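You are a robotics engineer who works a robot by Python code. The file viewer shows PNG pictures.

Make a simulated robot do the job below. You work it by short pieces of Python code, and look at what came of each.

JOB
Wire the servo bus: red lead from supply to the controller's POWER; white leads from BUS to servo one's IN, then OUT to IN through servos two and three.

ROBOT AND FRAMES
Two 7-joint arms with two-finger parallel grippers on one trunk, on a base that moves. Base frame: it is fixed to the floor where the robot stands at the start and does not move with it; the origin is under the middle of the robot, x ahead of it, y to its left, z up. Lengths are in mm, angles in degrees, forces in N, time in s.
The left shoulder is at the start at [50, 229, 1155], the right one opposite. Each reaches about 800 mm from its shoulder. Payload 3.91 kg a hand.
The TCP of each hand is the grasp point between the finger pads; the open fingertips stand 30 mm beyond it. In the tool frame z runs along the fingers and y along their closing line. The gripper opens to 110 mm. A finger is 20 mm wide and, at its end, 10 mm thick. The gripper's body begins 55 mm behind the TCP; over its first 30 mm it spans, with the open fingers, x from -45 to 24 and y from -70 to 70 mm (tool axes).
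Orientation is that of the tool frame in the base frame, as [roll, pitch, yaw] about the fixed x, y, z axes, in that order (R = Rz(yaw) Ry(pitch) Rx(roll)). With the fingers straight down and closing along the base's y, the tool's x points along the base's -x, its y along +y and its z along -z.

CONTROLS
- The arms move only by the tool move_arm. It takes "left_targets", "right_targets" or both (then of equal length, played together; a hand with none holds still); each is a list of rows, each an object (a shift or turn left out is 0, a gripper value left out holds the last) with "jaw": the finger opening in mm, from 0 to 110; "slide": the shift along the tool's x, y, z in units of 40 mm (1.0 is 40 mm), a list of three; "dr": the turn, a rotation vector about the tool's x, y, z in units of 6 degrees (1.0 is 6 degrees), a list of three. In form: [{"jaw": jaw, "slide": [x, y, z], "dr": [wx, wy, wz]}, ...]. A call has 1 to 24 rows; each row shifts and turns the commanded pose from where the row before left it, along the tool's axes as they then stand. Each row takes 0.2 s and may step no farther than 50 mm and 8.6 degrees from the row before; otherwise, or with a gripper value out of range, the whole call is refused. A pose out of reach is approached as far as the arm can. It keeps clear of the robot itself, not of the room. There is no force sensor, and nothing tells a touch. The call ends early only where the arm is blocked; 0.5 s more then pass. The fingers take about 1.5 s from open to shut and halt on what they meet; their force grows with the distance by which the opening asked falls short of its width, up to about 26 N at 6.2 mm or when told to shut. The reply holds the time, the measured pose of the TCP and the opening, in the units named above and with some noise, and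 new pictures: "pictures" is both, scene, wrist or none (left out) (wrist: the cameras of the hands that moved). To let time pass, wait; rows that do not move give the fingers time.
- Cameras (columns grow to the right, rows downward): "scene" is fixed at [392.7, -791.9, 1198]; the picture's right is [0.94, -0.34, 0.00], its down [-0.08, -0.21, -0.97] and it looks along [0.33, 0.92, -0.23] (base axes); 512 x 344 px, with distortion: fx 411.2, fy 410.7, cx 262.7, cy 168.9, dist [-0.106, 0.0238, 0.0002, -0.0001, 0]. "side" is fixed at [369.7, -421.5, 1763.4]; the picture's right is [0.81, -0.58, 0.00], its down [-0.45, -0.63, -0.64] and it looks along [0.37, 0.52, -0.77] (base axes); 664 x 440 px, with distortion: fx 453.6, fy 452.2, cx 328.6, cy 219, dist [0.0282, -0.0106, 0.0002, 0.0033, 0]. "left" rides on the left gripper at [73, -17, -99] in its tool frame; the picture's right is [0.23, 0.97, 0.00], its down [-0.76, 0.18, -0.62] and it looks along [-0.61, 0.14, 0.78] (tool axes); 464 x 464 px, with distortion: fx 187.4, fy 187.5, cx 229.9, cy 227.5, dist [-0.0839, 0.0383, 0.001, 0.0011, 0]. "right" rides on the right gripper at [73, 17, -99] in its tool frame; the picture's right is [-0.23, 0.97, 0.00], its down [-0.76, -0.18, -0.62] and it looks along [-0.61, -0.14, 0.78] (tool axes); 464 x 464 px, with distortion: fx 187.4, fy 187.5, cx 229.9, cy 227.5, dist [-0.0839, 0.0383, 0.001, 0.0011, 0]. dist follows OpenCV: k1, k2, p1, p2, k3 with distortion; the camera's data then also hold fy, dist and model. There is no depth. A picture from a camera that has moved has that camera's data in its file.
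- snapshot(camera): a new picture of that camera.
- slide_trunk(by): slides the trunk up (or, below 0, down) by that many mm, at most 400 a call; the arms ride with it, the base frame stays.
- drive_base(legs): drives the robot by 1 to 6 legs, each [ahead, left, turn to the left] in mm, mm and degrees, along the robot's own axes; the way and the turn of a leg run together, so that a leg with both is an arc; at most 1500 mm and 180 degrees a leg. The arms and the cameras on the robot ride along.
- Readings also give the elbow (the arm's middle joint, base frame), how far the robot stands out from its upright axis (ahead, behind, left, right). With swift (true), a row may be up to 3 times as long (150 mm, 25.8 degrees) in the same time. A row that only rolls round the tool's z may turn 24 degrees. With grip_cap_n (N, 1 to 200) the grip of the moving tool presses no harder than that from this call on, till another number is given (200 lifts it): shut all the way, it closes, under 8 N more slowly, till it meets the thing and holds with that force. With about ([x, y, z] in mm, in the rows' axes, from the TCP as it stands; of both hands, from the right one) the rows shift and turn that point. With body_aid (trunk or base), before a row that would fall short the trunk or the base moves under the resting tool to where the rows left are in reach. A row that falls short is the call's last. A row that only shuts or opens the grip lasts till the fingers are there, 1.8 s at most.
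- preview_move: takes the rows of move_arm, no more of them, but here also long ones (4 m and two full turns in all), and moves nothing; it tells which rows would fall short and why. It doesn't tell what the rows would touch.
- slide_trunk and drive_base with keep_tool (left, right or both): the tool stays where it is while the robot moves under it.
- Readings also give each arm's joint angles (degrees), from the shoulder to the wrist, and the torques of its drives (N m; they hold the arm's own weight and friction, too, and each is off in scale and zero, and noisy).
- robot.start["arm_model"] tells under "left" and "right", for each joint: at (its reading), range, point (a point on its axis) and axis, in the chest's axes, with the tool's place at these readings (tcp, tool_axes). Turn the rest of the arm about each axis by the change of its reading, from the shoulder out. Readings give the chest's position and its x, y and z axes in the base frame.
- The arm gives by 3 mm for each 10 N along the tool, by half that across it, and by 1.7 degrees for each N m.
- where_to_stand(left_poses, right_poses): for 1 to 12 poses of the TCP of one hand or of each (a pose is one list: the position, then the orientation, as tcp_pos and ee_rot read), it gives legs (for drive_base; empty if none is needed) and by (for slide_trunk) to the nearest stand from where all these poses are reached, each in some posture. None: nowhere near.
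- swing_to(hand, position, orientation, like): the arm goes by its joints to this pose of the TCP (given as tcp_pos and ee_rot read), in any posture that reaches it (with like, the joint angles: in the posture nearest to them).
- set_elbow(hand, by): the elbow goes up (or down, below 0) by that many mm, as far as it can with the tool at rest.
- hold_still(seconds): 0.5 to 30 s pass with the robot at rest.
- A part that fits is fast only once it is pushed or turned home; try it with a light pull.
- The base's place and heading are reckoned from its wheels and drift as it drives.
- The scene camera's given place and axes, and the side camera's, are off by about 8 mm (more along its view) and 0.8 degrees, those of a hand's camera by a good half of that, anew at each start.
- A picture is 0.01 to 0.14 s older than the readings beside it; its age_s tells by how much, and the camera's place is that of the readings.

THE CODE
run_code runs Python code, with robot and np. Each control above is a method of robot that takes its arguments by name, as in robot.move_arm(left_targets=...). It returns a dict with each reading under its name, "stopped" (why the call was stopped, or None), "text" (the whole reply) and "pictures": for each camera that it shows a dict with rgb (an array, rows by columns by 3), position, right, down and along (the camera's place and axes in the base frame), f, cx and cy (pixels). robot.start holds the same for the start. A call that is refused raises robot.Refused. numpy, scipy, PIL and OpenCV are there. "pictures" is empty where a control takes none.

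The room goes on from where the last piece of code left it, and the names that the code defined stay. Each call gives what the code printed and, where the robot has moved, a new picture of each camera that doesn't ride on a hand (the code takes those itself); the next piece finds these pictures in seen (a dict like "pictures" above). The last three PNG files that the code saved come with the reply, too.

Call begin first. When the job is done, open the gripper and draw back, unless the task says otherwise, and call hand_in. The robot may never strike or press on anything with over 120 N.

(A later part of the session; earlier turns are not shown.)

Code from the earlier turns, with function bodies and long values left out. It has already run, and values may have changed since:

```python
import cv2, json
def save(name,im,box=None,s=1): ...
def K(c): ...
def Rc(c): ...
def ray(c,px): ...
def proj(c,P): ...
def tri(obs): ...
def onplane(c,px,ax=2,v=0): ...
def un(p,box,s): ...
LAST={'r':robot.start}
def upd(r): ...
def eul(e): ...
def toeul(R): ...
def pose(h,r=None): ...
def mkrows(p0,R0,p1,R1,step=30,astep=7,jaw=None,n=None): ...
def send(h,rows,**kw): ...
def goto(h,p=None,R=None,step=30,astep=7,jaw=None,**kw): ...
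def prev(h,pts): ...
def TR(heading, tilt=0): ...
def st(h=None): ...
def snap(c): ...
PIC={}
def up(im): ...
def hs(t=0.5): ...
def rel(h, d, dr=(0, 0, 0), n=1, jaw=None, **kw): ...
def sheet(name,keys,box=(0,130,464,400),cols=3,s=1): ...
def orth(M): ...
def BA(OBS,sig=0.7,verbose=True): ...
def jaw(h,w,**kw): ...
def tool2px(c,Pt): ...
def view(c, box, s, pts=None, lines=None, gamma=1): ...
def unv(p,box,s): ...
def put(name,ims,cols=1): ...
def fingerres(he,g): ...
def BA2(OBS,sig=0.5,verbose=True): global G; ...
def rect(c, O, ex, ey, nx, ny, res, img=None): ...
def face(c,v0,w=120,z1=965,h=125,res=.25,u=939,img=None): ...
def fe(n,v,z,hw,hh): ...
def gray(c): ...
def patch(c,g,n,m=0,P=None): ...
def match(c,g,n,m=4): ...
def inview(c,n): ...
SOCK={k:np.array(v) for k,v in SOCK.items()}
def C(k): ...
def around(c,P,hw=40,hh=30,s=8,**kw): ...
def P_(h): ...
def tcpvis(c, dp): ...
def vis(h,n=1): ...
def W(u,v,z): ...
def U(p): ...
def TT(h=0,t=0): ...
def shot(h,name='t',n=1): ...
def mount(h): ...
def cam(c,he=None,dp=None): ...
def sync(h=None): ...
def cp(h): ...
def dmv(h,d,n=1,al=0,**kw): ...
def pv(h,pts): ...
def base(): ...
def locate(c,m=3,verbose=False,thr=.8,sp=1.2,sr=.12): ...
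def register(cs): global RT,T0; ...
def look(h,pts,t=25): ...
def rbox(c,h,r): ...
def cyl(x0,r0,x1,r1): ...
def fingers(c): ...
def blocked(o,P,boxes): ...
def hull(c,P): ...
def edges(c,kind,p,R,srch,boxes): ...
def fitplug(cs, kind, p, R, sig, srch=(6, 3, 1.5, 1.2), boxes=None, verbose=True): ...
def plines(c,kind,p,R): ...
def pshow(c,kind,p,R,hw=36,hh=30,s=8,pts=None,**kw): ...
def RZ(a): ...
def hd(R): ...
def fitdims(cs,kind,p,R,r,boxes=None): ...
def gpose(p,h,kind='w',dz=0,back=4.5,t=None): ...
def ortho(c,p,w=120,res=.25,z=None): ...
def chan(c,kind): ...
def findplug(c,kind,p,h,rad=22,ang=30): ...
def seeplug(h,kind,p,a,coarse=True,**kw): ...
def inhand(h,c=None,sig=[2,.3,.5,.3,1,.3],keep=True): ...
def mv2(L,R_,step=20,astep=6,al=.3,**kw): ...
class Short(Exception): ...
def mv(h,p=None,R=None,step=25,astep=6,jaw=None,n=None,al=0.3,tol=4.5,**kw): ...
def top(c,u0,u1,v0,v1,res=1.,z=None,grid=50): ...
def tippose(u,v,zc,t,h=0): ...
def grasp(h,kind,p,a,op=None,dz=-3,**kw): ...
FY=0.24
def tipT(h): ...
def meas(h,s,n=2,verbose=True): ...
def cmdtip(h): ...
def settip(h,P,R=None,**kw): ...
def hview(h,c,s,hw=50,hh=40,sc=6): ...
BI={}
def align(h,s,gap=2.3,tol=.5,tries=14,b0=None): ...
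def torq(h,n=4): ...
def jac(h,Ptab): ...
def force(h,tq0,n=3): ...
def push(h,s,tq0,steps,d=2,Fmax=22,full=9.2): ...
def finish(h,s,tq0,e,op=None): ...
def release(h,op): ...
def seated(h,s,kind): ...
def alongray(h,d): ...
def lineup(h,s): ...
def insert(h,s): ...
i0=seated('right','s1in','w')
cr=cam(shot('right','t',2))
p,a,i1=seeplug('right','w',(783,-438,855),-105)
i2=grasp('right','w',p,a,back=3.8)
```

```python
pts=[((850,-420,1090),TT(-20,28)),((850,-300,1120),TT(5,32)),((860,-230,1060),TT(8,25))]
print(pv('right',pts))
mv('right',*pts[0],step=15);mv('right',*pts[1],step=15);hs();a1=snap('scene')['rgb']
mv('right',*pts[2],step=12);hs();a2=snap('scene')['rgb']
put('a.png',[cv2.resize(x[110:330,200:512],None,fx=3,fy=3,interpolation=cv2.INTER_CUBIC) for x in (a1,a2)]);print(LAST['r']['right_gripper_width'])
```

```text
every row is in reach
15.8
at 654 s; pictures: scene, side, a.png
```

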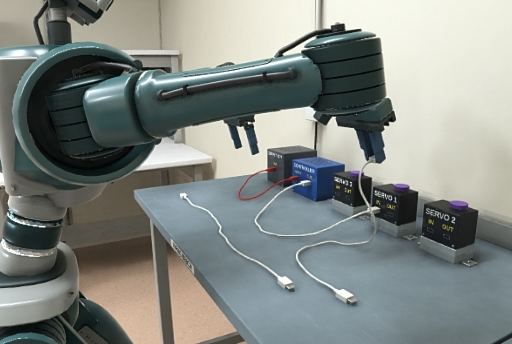

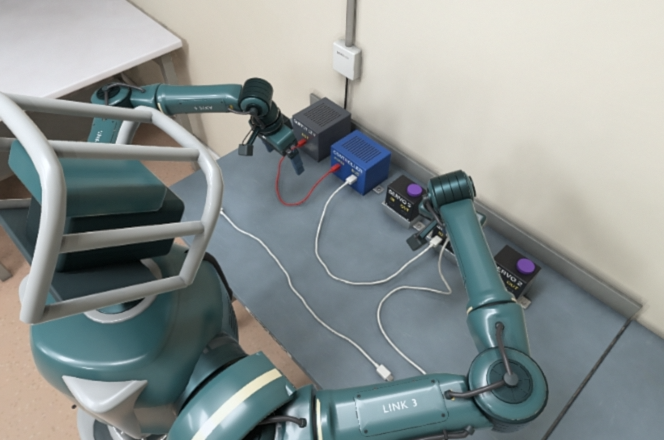

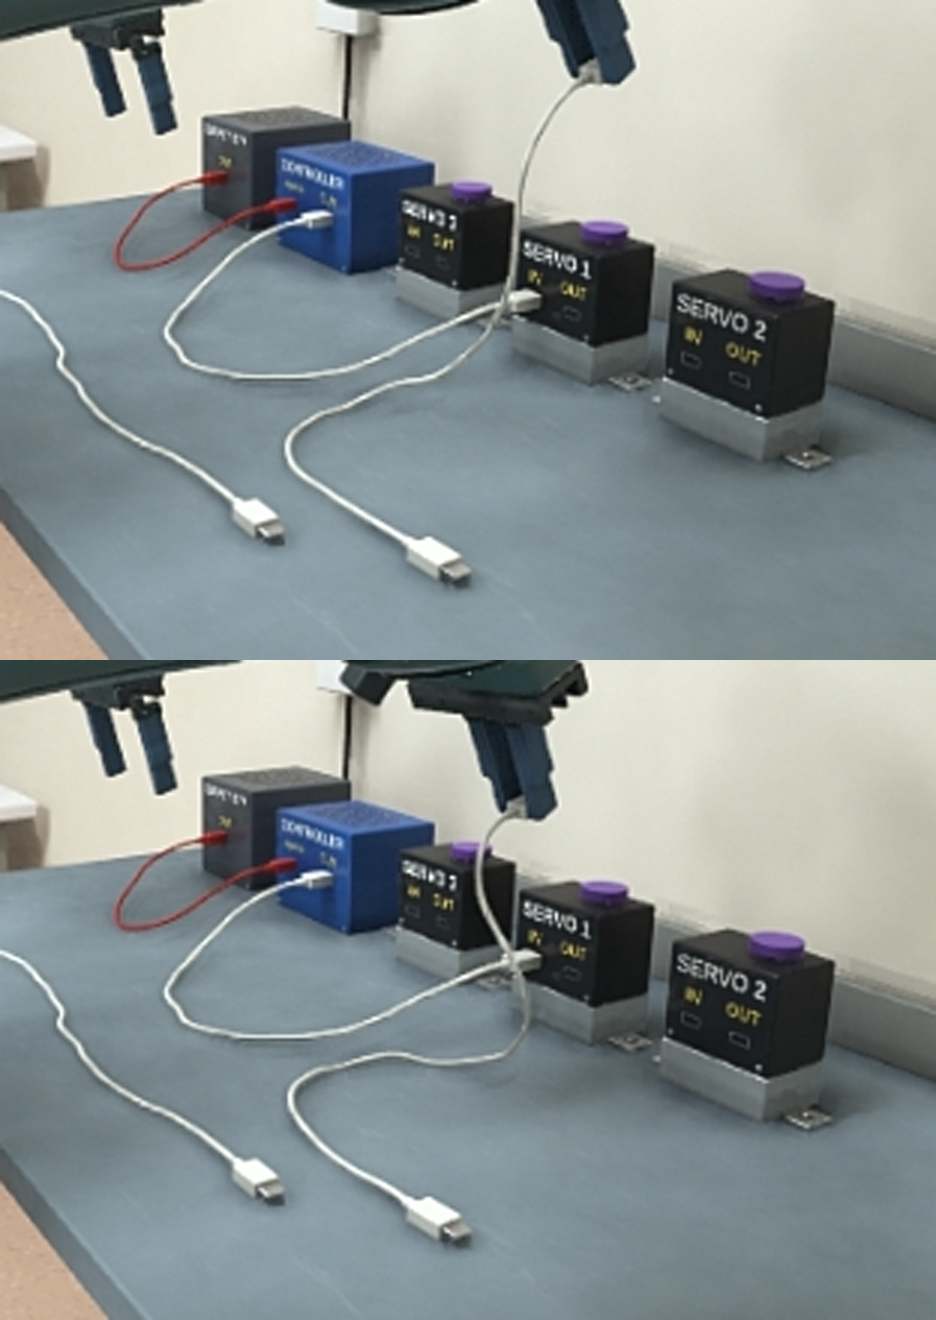

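```python
mv('right',(850,-235,990),TT(3,18),step=12)
settip('right',SOCK['s1out']+[-45,-10,12],TT(FY,15),step=10,al=.3);hs()
save('a.png',snap('scene')['rgb'],(200,110,512,330),4);save('b.png',up(snap('right')['rgb']),None,2)
```

```text
mv off by [-4.1  -0.81 -3.2 ]
at 658 s; pictures: scene, side, a.png, b.png
```

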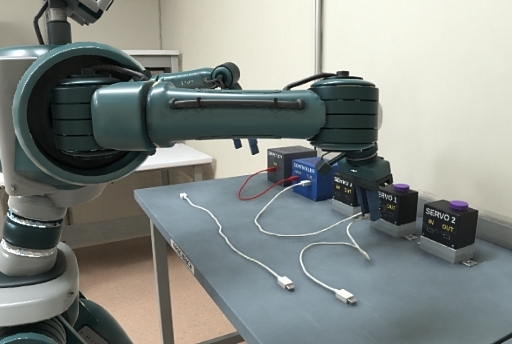

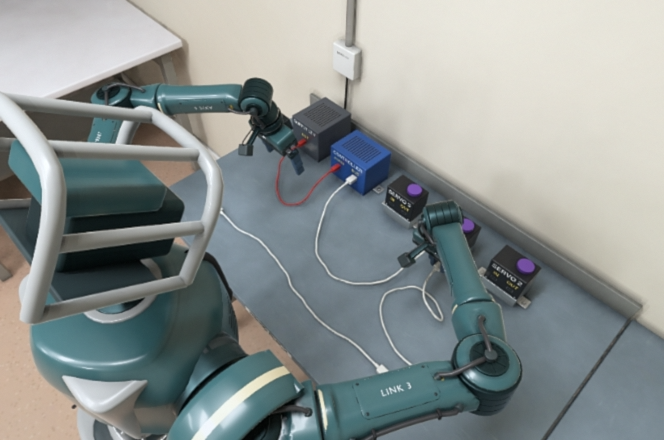

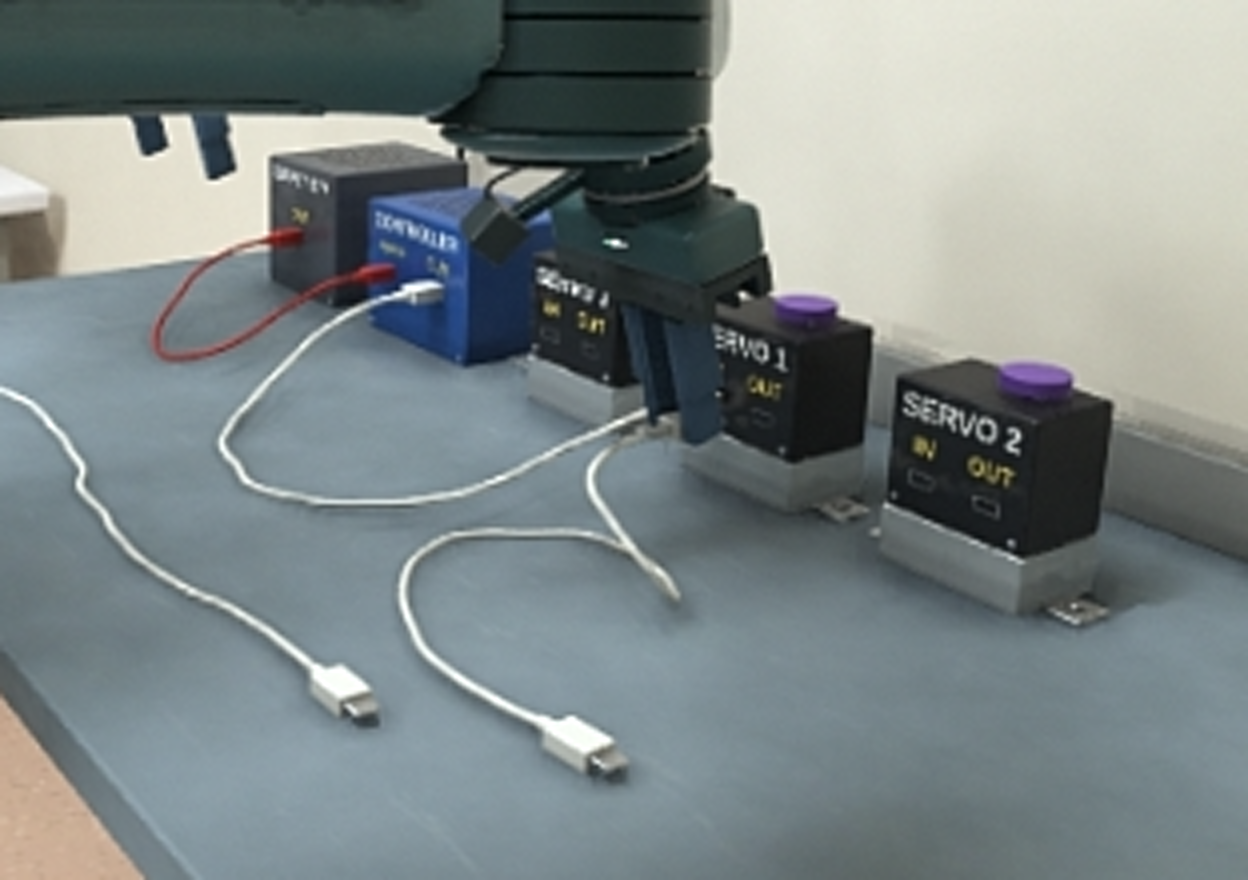

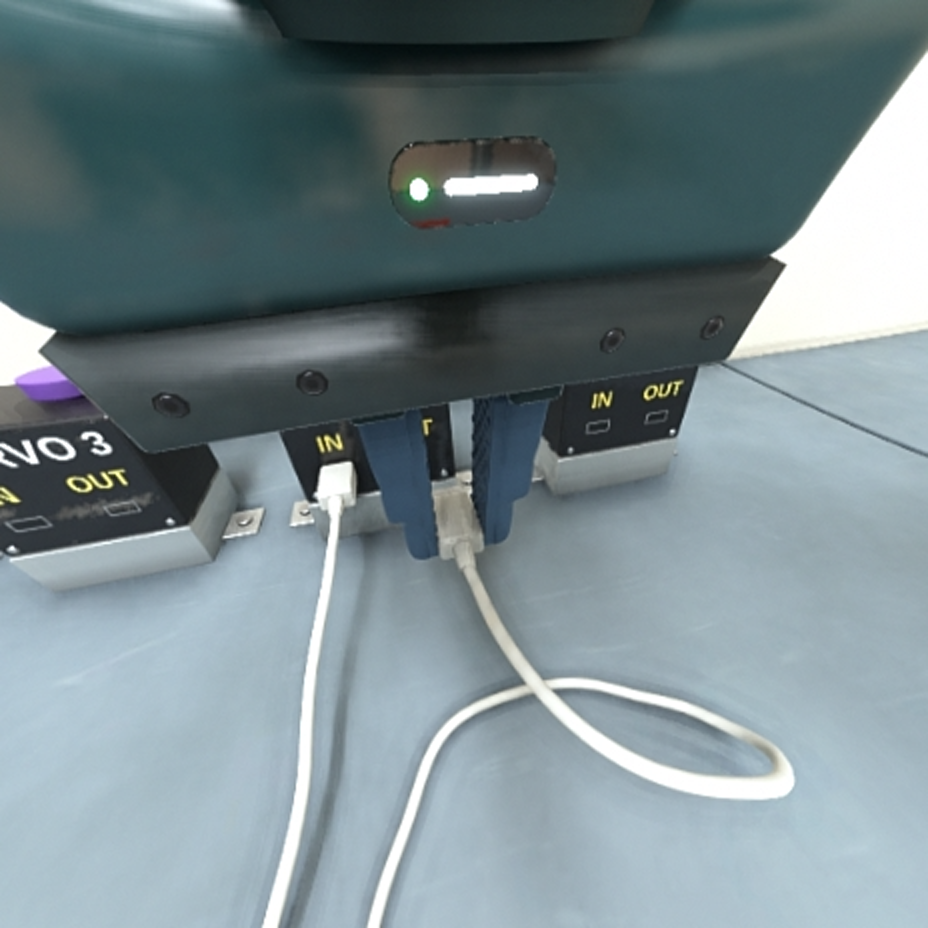

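```python
ok=lineup('right','s1out')
```

```text
tip-sock [-8.81 -1.36 -0.77] by readings [-8.51 -1.27 -0.11] cmd [-9.  0. -0.] ang [ 0.15 -0.01  0.07] 10
0 err [-2.09  0.87  1.46] bias [ 0.4  -0.49  0.7 ] ang [ 0.16 -0.03  0.09]
1 err [-0.97 -0.55  0.33] bias [ 1.63 -1.48  0.29] ang [ 0.16 -0.06  0.09]
2 err [-1.97  0.02  0.74] bias [ 1.07 -1.09  0.82] ang [ 0.15 -0.01  0.09]
3 err [-2.43  0.7   0.8 ] bias [ 0.69 -0.41  1.06] ang [ 0.16 -0.07  0.07]
4 err [-1.61  0.45  0.81] bias [ 1.49 -0.52  1.23] ang [ 0.15 -0.03  0.06]
5 err [-1.85 -1.13  0.7 ] bias [ 1.36 -2.02  1.25] ang [ 0.15 -0.09  0.08]
6 err [-1.55 -0.06 -0.6 ] bias [ 1.86 -1.06  0.3 ] ang [ 0.15 -0.1   0.07]
7 err [-1.78  0.3  -0.53] bias [ 1.87 -0.79  0.29] ang [ 0.15 -0.1   0.09]
8 err [-2.27 -0.62 -0.62] bias [ 1.41 -1.61  0.21] ang [ 0.15 -0.04  0.07]
9 err [-2.31 -0.62 -0.64] bias [ 1.43 -1.68  0.08] ang [ 0.15 -0.05  0.07]
10 err [-1.91  0.37  0.31] bias [ 1.96 -0.91  0.87] ang [ 0.16 -0.12  0.08]
True
at 677 s; pictures: scene, side, b.png
```

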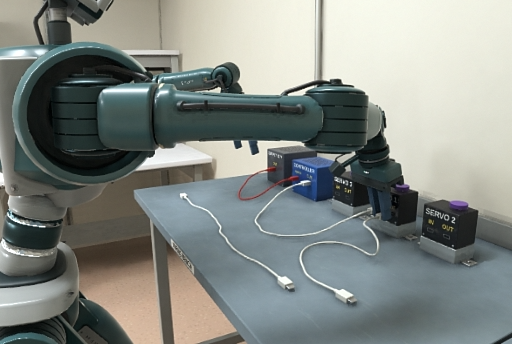

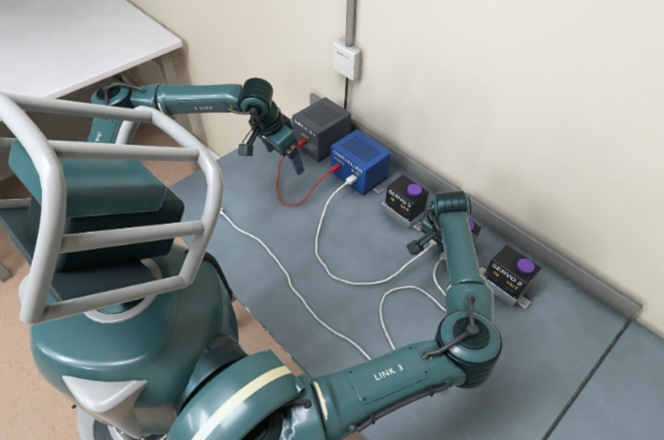

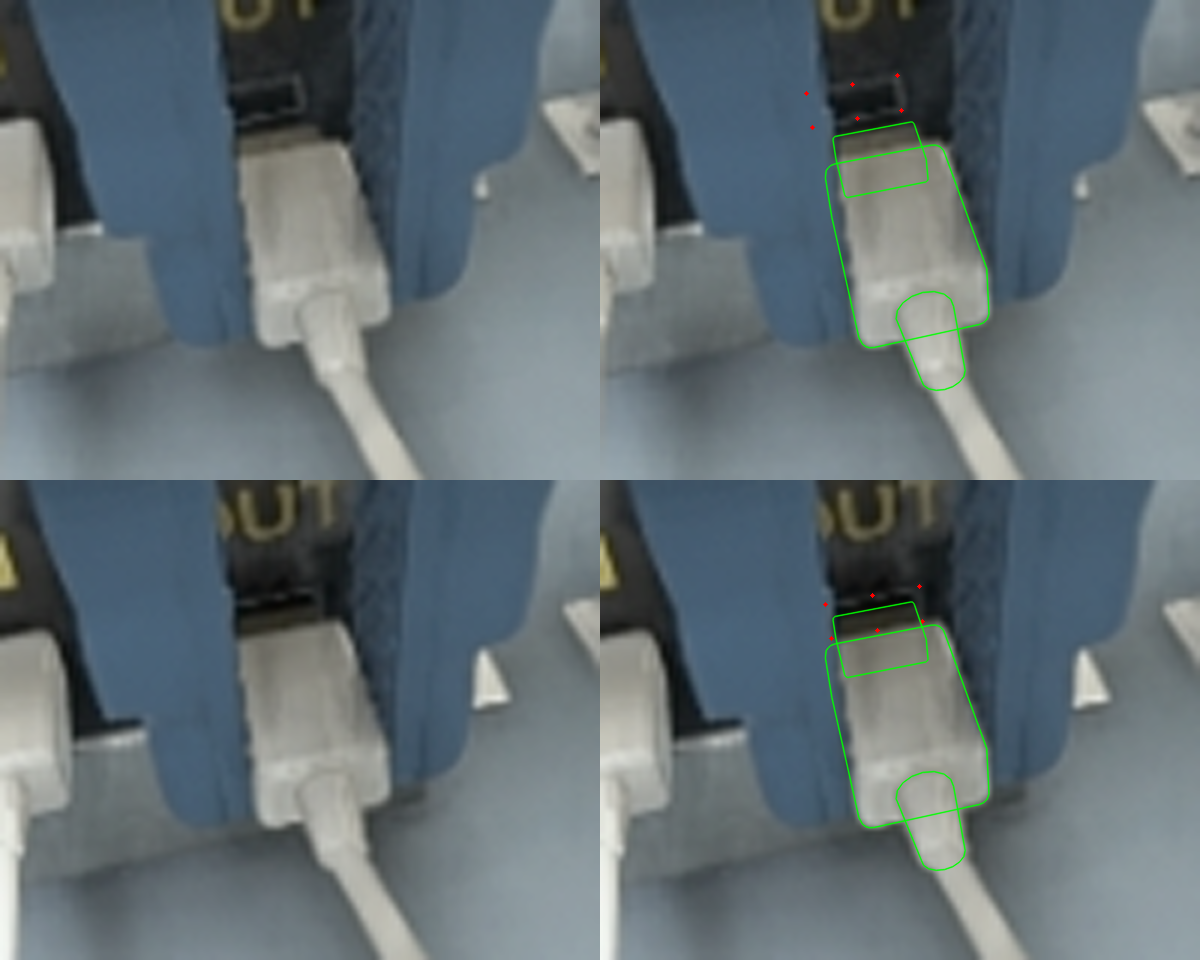

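```python
def finish(h,s,tq0,e,op=None):
    d0=e[0]-BI[h][0];x=(cmdtip(h)-SOCK[s])[0]
    dmv(h,(d0-x,0,0),n=4,tol=25);hs();e,ang,c=meas(h,s,verbose=False);print('relaxed',e,force(h,tq0))
    dmv(h,(-1.8,0,0),tol=25);hs();e,ang,c=meas(h,s,verbose=False);print('light pull',e,force(h,tq0))
    dmv(h,(6.8,0,0),n=2,tol=25);hs();e,ang,c=meas(h,s,verbose=False);print('pressed',e,force(h,tq0))
    dmv(h,(-4.7,0,0),n=2,tol=25);hs();e,ang,c=meas(h,s,verbose=False);print('relaxed',e,force(h,tq0))
    return e
ok,tq0=insert('right','s1out')
```

```text
tip-sock [ 1.65 -0.02 -0.24] by readings [ 0.64  0.62 -0.38] cmd [ 1.13  1.28 -0.56] ang [0.15 0.24 0.19] 12
[ 2.43 -0.48  0.56]
cmd 3.1 tip [ 2.33  0.01 -0.25] F [3.71 0.83 1.04] ang [0.09 0.38 0.13]
cmd 5.3 tip [ 3.74  0.16 -0.29] F [ 6.74  0.7  -0.82] ang [0.09 0.48 0.1 ]
cmd 7.5 tip [ 4.96  0.26 -0.31] F [10.08  1.94 -1.51] ang [-0.    0.76  0.05]
cmd 9.7 tip [ 8.32  0.37 -0.31] F [ 7.74  0.89 -2.02] ang [0.07 0.44 0.14]
cmd 11.9 tip [ 9.06  0.35 -0.32] F [10.27  1.57 -2.56] ang [0.04 0.55 0.2 ]
cmd 14.1 tip [ 9.08  0.37 -0.35] F [14.78  2.56 -2.16] ang [-0.17  0.98  0.28]
relaxed [ 9.09  0.37 -0.22] [-2.28  0.55  0.84]
light pull [ 9.07  0.36 -0.22] [-4.91 -0.25  1.69]
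pressed [ 9.06  0.36 -0.3 ] [ 8.36  0.74 -0.73]
relaxed [ 9.09  0.35 -0.25] [-0.43 -0.01  0.38]
at 708 s; pictures: scene, side, a.png
```

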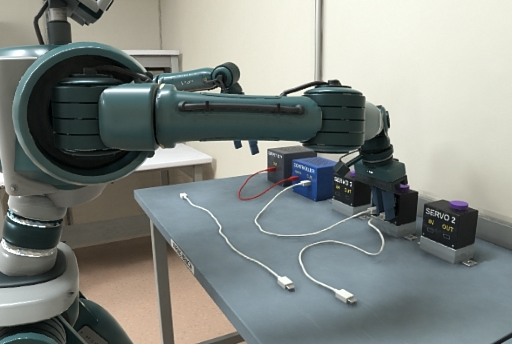

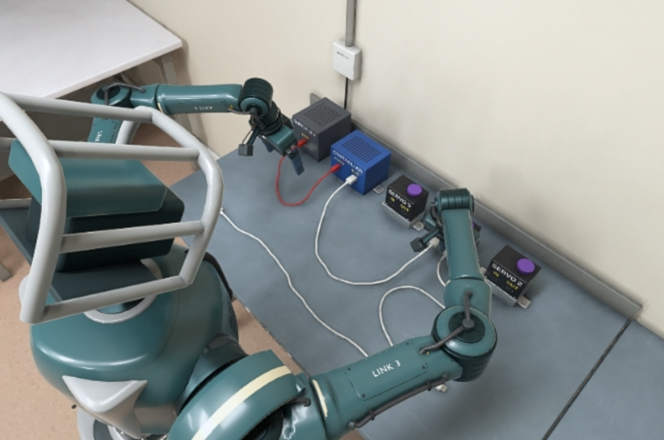

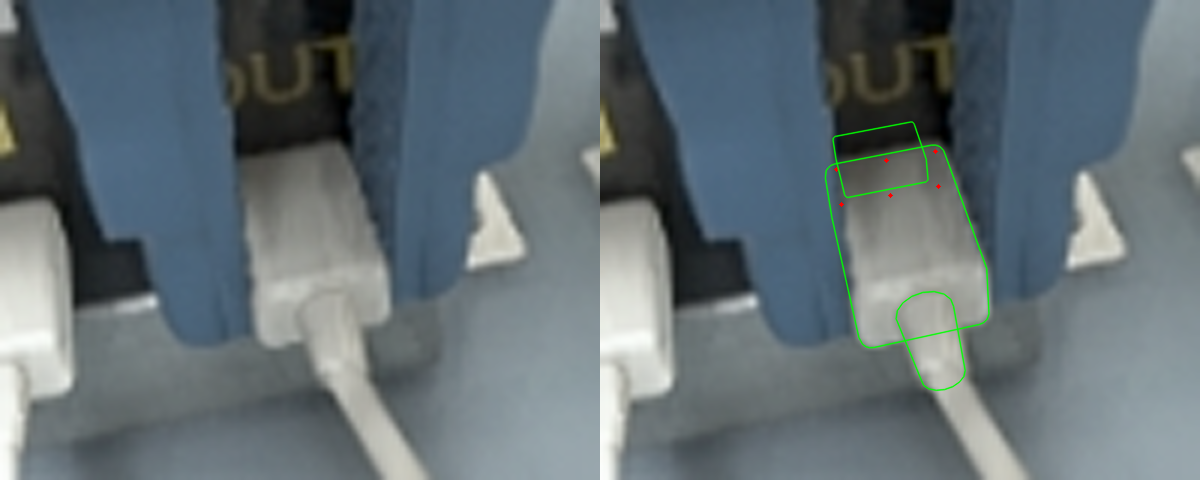

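```python
release('right',25)
mv('right',(865,-215,965),TT(0,25),jaw=100);i0=seated('right','s1out','w');put('b.png',[i0])
mv('right',(740,-360,1000),TT(-50,15),jaw=44);mv('right',*gpose((681,-379,855),-92,dz=60));mv('right',*gpose((681,-379,855),-92,dz=25))
p,a,i1=seeplug('right','w',(681,-379,855),-92)
i2=grasp('right','w',p,a,back=3.8);put('a.png',[i1,i2]);alongray('right',.9)
assert 14.5<LAST['r']['right_gripper_width']<17
dmv('right',(0,0,25),n=4,tol=7)
print(pv('right',[gpose((690,-560,855),-100,dz=50),gpose((740,-560,855),-70,dz=90),gpose((800,-450,855),-25,dz=100)]))
```

```text
s1out plug off its seated place by [0.22 0.25 0.  ] [0.12 0.16 0.23] 15
coarse 0.85 [ 681.5 -379.5  855.1] -86
fit [-0.62  0.64  0.    0.    0.    1.72  0.27] [86] rms 0.12
right plug [ 682.09 -378.84  855.1 ] -84.3
right at grasp, off from touch [-0.34  1.48  0.53]
fit [-1.74  0.82 -0.    0.    0.   -0.15  0.18] [93] rms 0.17
 before closing [-1.02 -0.89 27.44] yaw in hand -0.2
 width 16.0 off [0.19 0.1  0.83]
every row is in reach
at 723 s; pictures: scene, side, b.png, a.png
```

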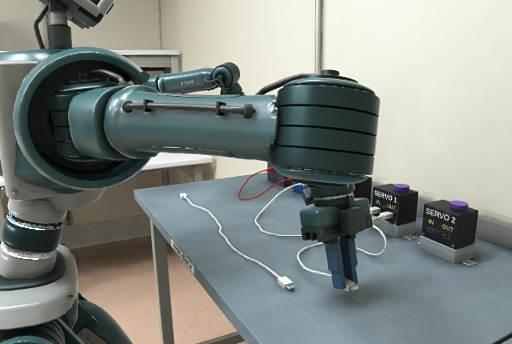

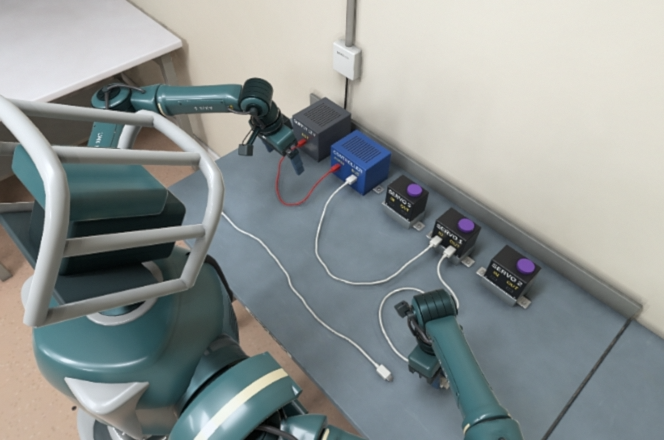

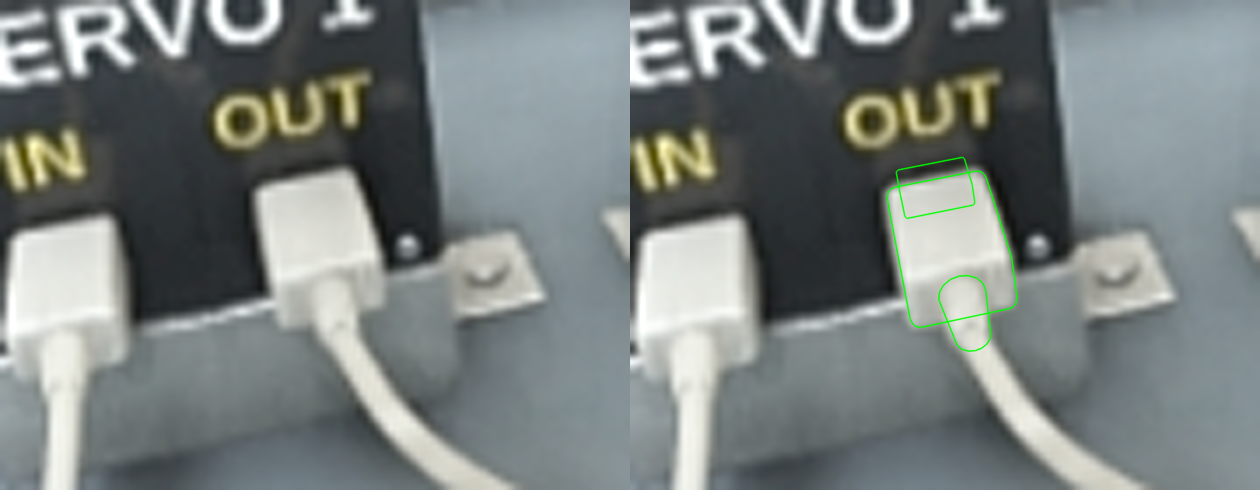

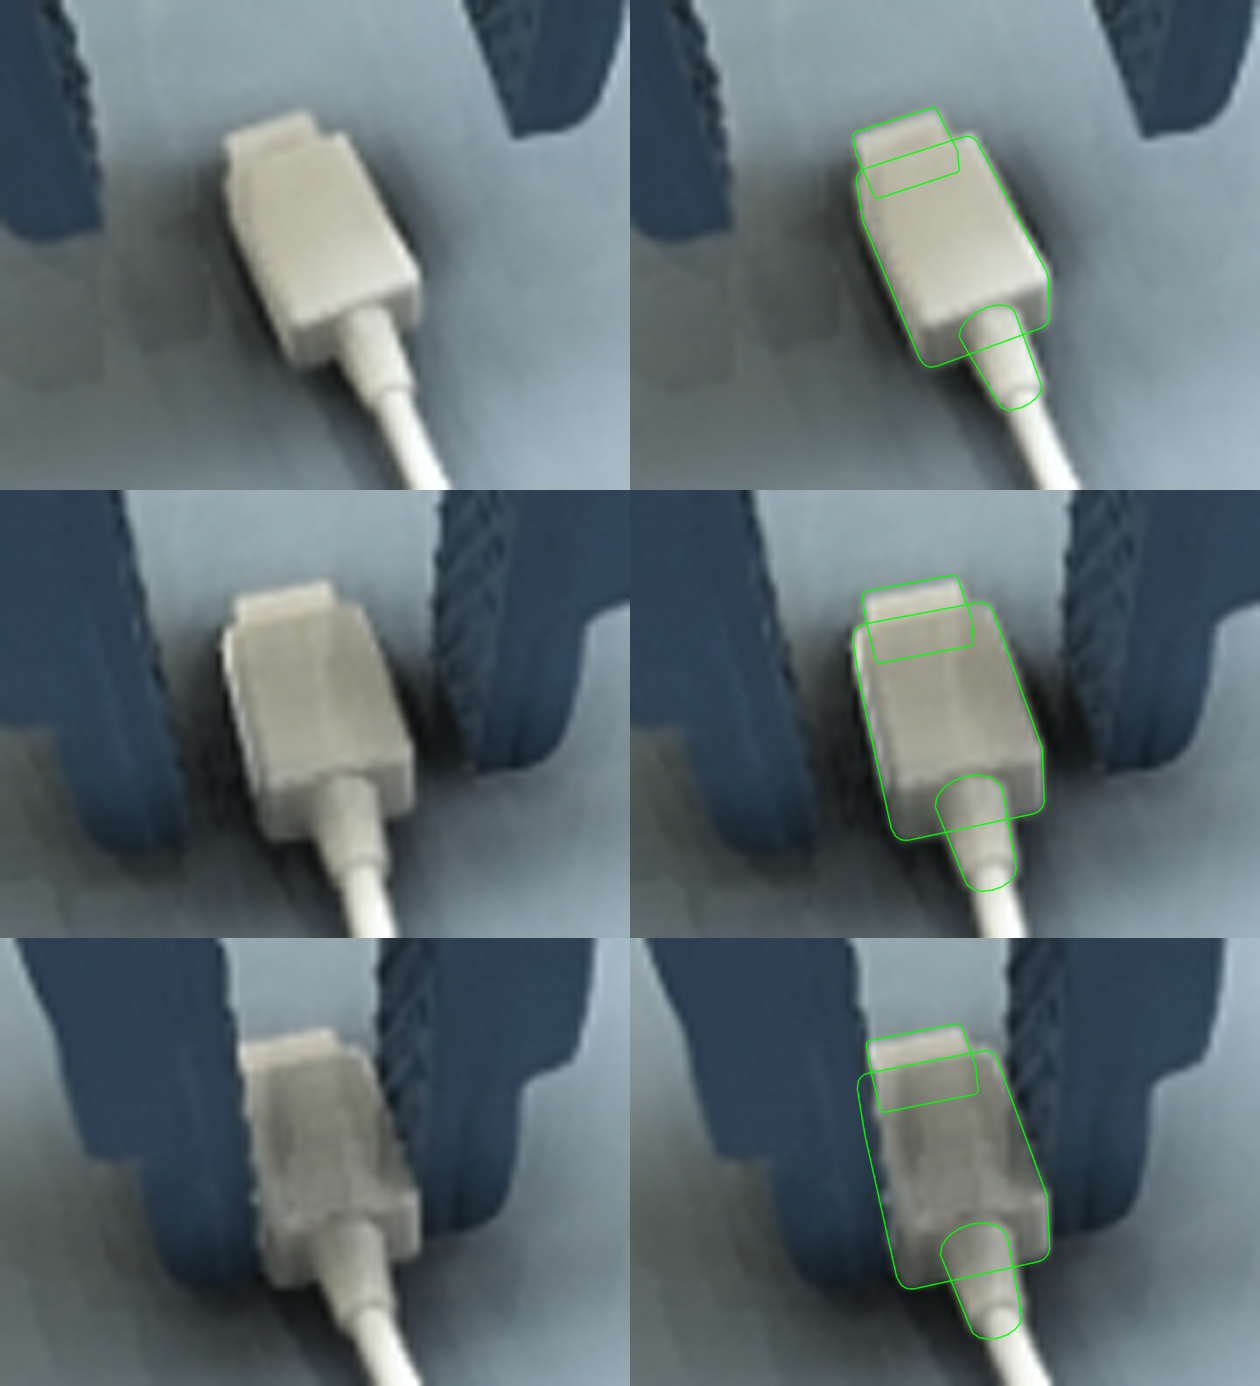

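```python
mv('right',*gpose((640,-530,855),-100,dz=50),step=12);print(LAST['r']['right_elbow']);a1=snap('side')['rgb']
mv('right',*gpose((700,-500,855),-55,dz=70),step=12);print(LAST['r']['right_elbow'])
mv('right',*gpose((800,-410,855),-15,dz=70),step=12);a2=snap('scene')['rgb']
settip('right',SOCK['s2in']+[-45,-5,10],TT(FY,15),step=10,al=.3);hs()
put('a.png',[cv2.resize(x[110:330,200:512],None,fx=3,fy=3,interpolation=cv2.INTER_CUBIC) for x in (a2,snap('scene')['rgb'])]);save('b.png',up(snap('right')['rgb']),None,2)
```

```text
[449.0, -545.9, 1149.6]
[474.6, -537.7, 1154.5]
at 734 s; pictures: scene, side, a.png, b.png
```

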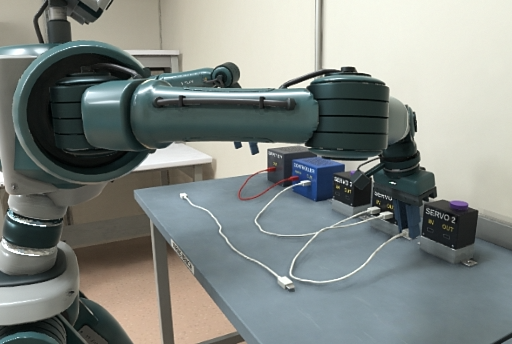

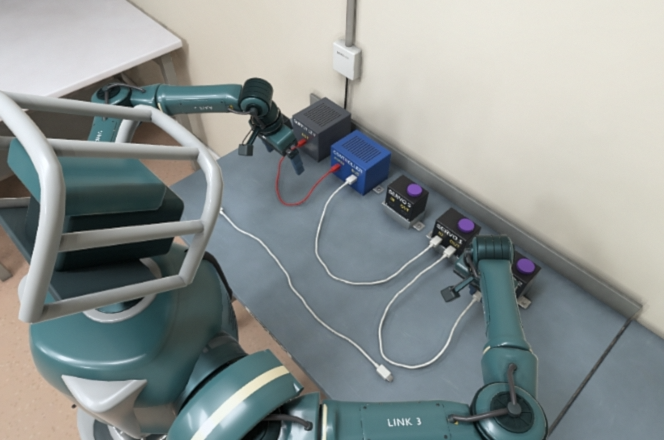

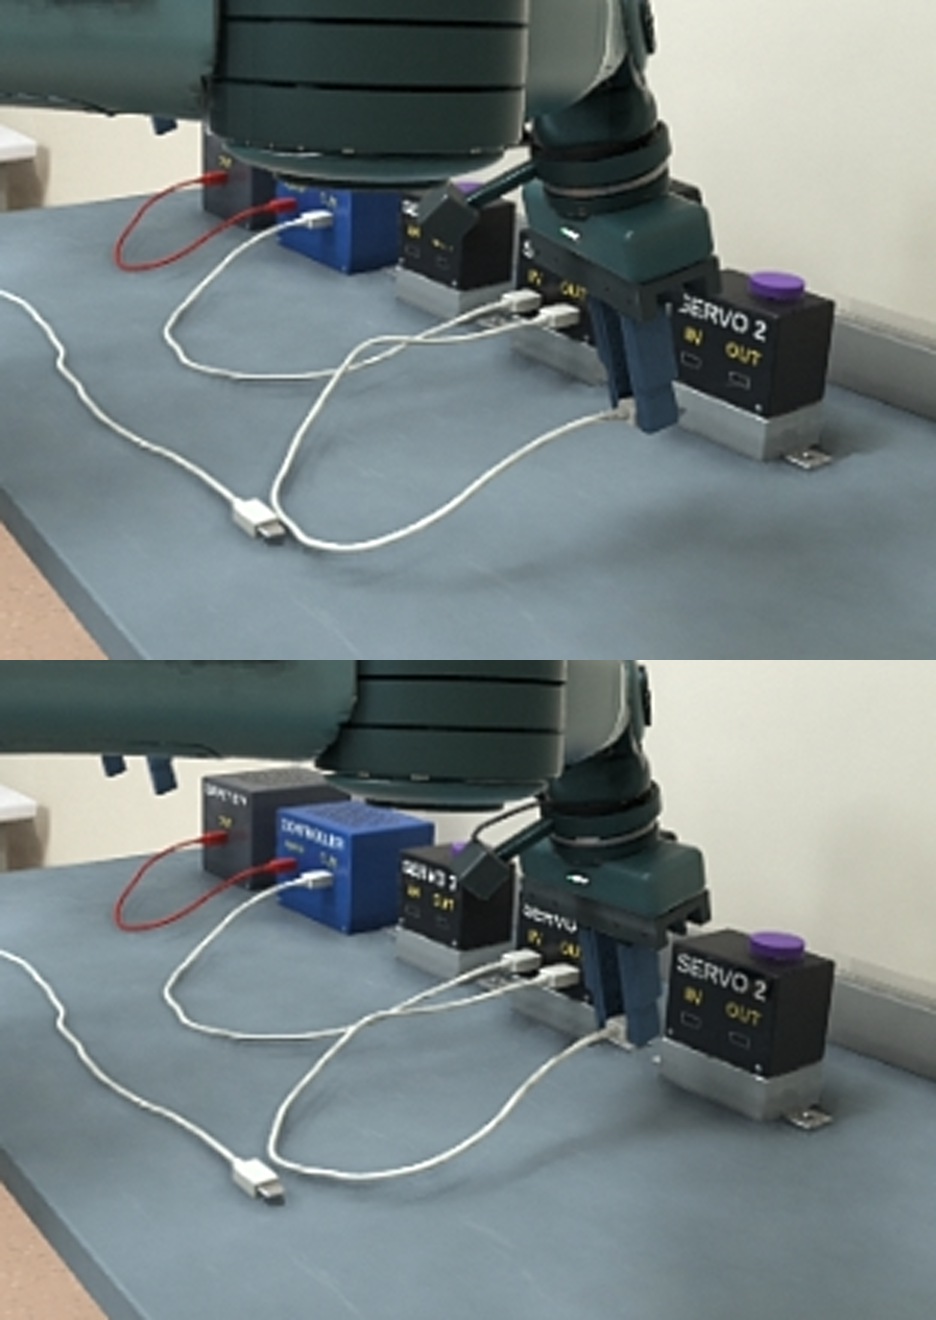

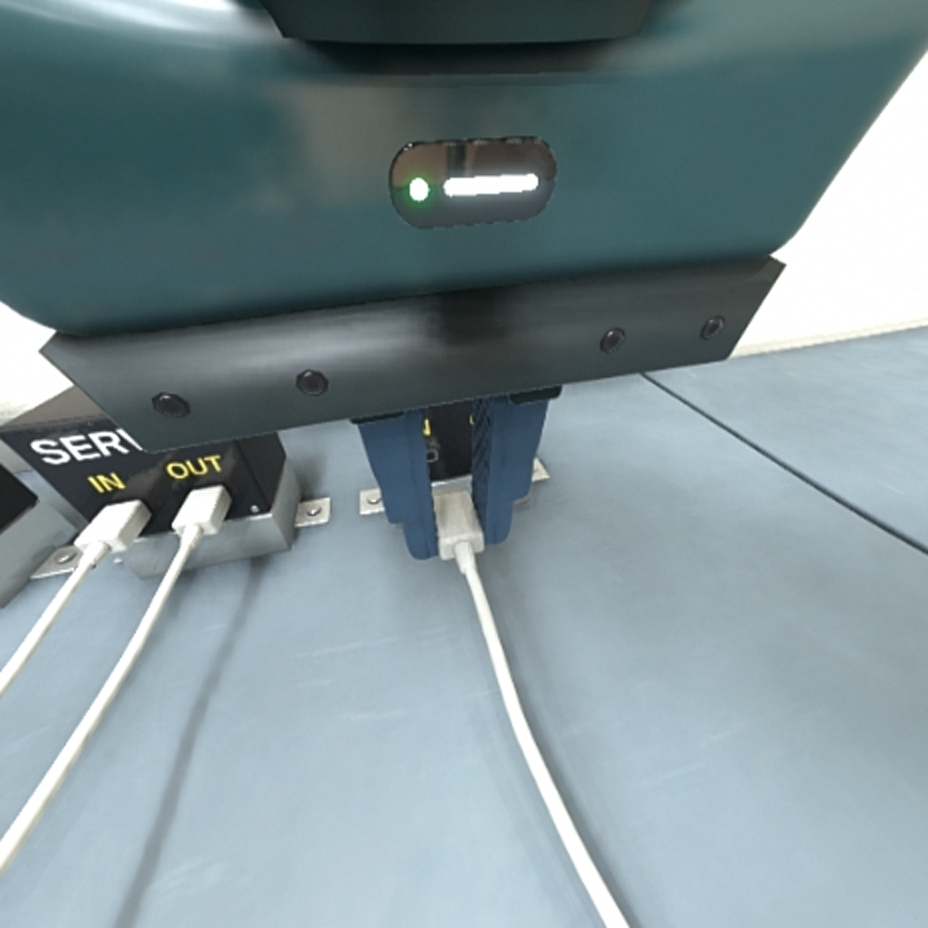

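```python
ok=lineup('right','s2in');print([n for n,p in locate(PIC['t'],verbose=True)[1]])
```

```text
tip-sock [-9.31 -0.93  0.07] by readings [-10.65  -0.84   1.46] cmd [-9.  0. -0.] ang [-0.21  0.17  0.42] 5
0 err [-2.09 -0.07  0.2 ] bias [-0.1  -1.    0.27] ang [-0.17  0.18  0.52]
1 err [-2.15 -0.13  0.1 ] bias [-0.05 -1.1   0.27] ang [-0.17  0.17  0.51]
True
loc [ 0.04 -0.15 -1.73 -0.09  0.09  0.13] 4 rms 0.08
['s1S2', 's1T2', 's1outL', 's2S2']
at 739 s; pictures: scene, side, b.png
```

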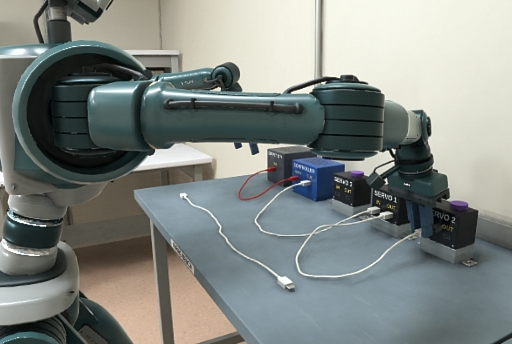

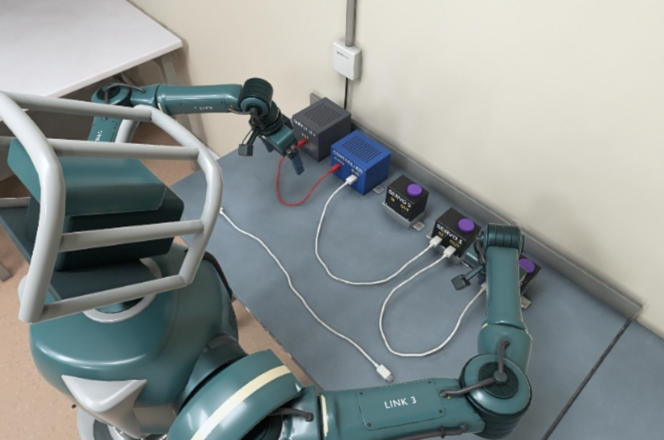

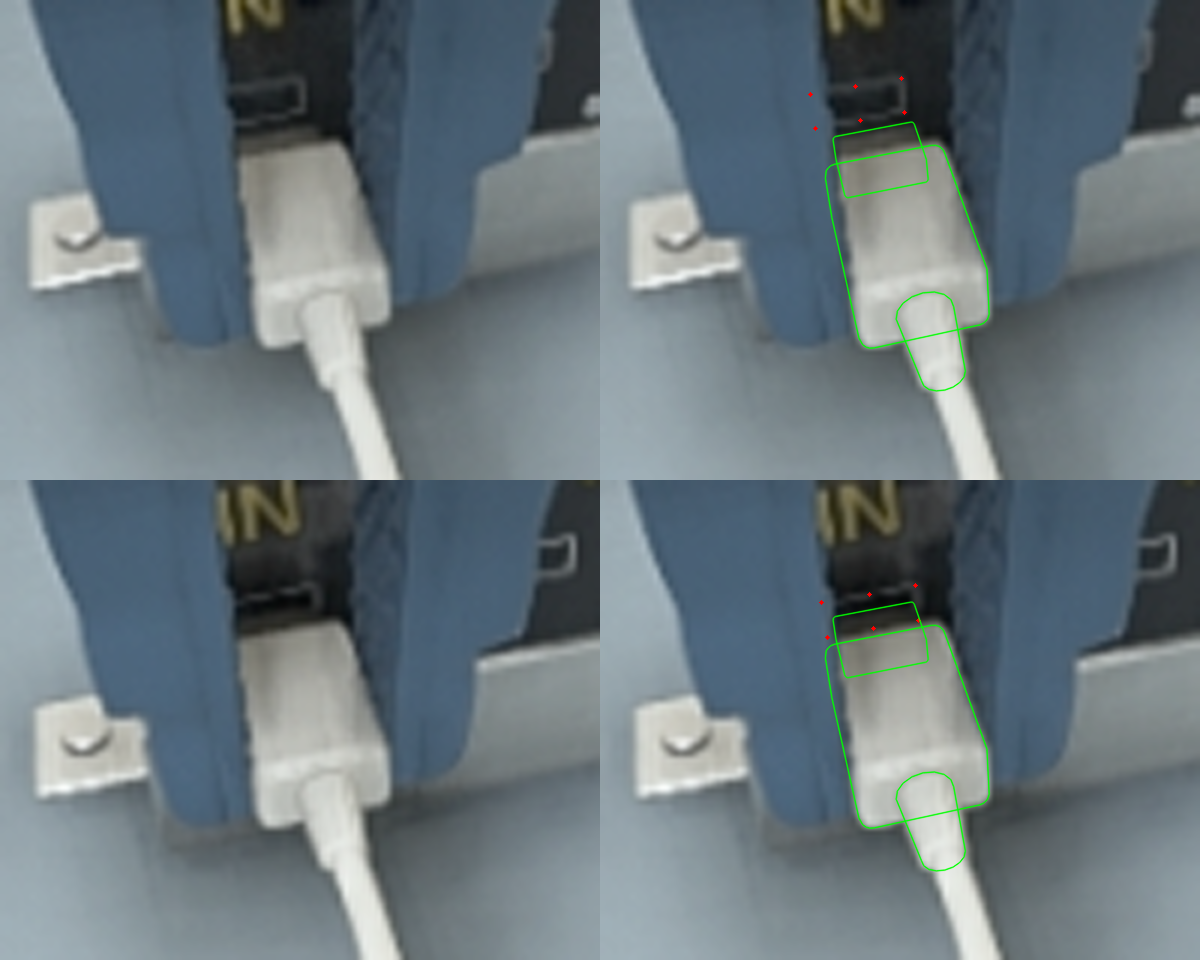

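```python
ok,tq0=insert('right','s2in')
```

```text
tip-sock [ 1.8  -0.38  0.05] by readings [ 1.83  1.1  -0.47] cmd [ 2.91  0.96 -0.17] ang [-0.25  0.33  0.48] 4
[ 3.19  0.76 -0.77]
cmd 4.9 tip [ 3.37 -0.01 -0.24] F [ 5.58  0.77 -1.02] ang [-0.19  0.46  0.56]
cmd 7.1 tip [ 3.96  0.06 -0.21] F [ 7.55  1.2  -1.2 ] ang [-0.25  0.72  0.52]
cmd 9.3 tip [ 5.23  0.17 -0.24] F [10.85  1.43 -2.87] ang [-0.32  0.85  0.48]
cmd 11.5 tip [ 8.34  0.31 -0.33] F [ 7.94  1.13 -1.17] ang [-0.27  0.81  0.46]
cmd 13.7 tip [ 9.16  0.29 -0.25] F [13.34  1.82 -3.27] ang [-0.36  1.04  0.45]
cmd 15.9 tip [ 9.21  0.28 -0.29] F [16.37  2.33 -4.06] ang [-0.37  1.27  0.44]
relaxed [ 9.22  0.35 -0.25] [ 3.47  0.78 -1.63]
light pull [ 9.23  0.32 -0.24] [-2.47  0.67  0.38]
pressed [ 9.2   0.28 -0.27] [13.46  2.54 -3.92]
relaxed [ 9.23  0.28 -0.26] [ 3.48  1.41 -2.26]
at 770 s; pictures: scene, side, a.png
```

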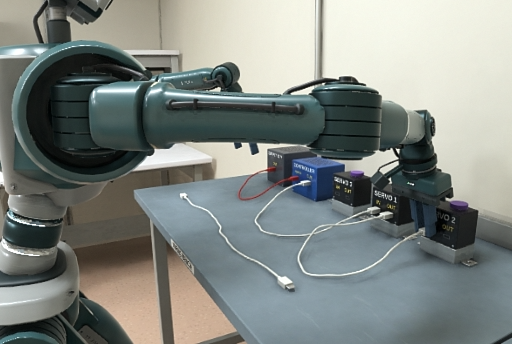

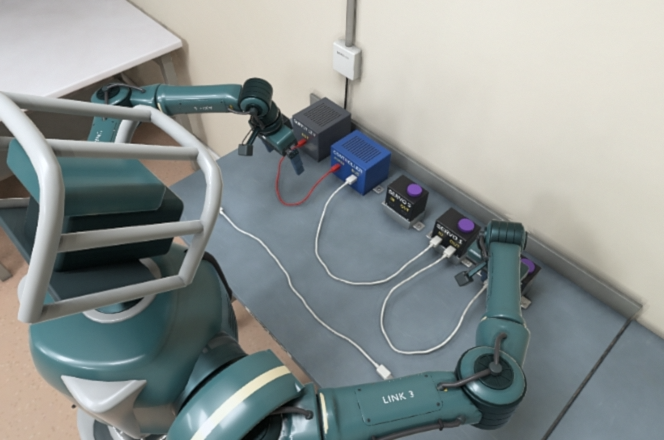

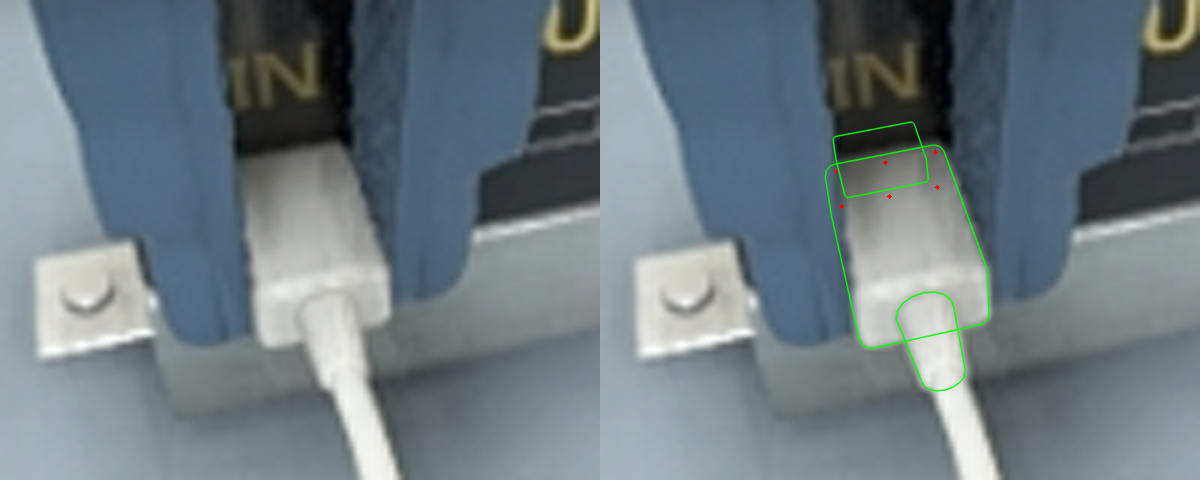

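```python
dmv('right',(-1.2,0,.6),tol=25);release('right',30)
mv('right',(865,-320,965),TT(0,25),jaw=100);i0=seated('right','s2in','w');put('b.png',[i0])
mv('right',(700,-320,1000),TT(-50,15),jaw=44);mv('right',*gpose((622,-292,855),-90,dz=60));mv('right',*gpose((622,-292,855),-90,dz=25))
mv('left',(680,270,1000),TT(50,15),jaw=44);mv('left',*gpose((625,300,855),90,dz=60));mv('left',*gpose((625,300,855),90,dz=25))
pAf,hAf,i1=seeplug('left','w',(625,300,855),90);pAn,hAn,i2=seeplug('right','w',(622,-292,855),-90)
put('a.png',[i1,i2]);save('c.png',up(PIC['t']['rgb']),None,1.5);st()
```

```text
s2in plug off its seated place by [0.31 0.1  0.  ] [0.09 0.1  0.36] 9
coarse 0.75 [623.5 300.  855.1] 90
fit [-0.58 -0.32 -0.   -0.    0.   -0.68  0.18] [89] rms 0.17
left plug [623.82 299.42 855.1 ] 89.3
coarse 0.82 [ 621.5 -294.   855.1] -90
fit [-1.32  0.09 -0.    0.    0.   -0.18  0.19] [81] rms 0.12
right plug [ 621.59 -292.68  855.1 ] -90.2
left [585.0, 368.4, 906.0] [-179.8, 15.2, -82.9] 43.9 q [74.4, 75.6, -87.9, 127.3, -110.5, 94.0, -37.7] elbow [366.9, 514.1, 1135.1]
right [653.7, -200.1, 906.0] [-179.9, 15.1, 97.2] 44.1 q [90.1, 50.7, -105.2, 129.0, -102.2, 93.2, -10.2] elbow [611.3, -442.1, 1153.6]
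at 785 s; pictures: scene, side, b.png, a.png, c.png
```

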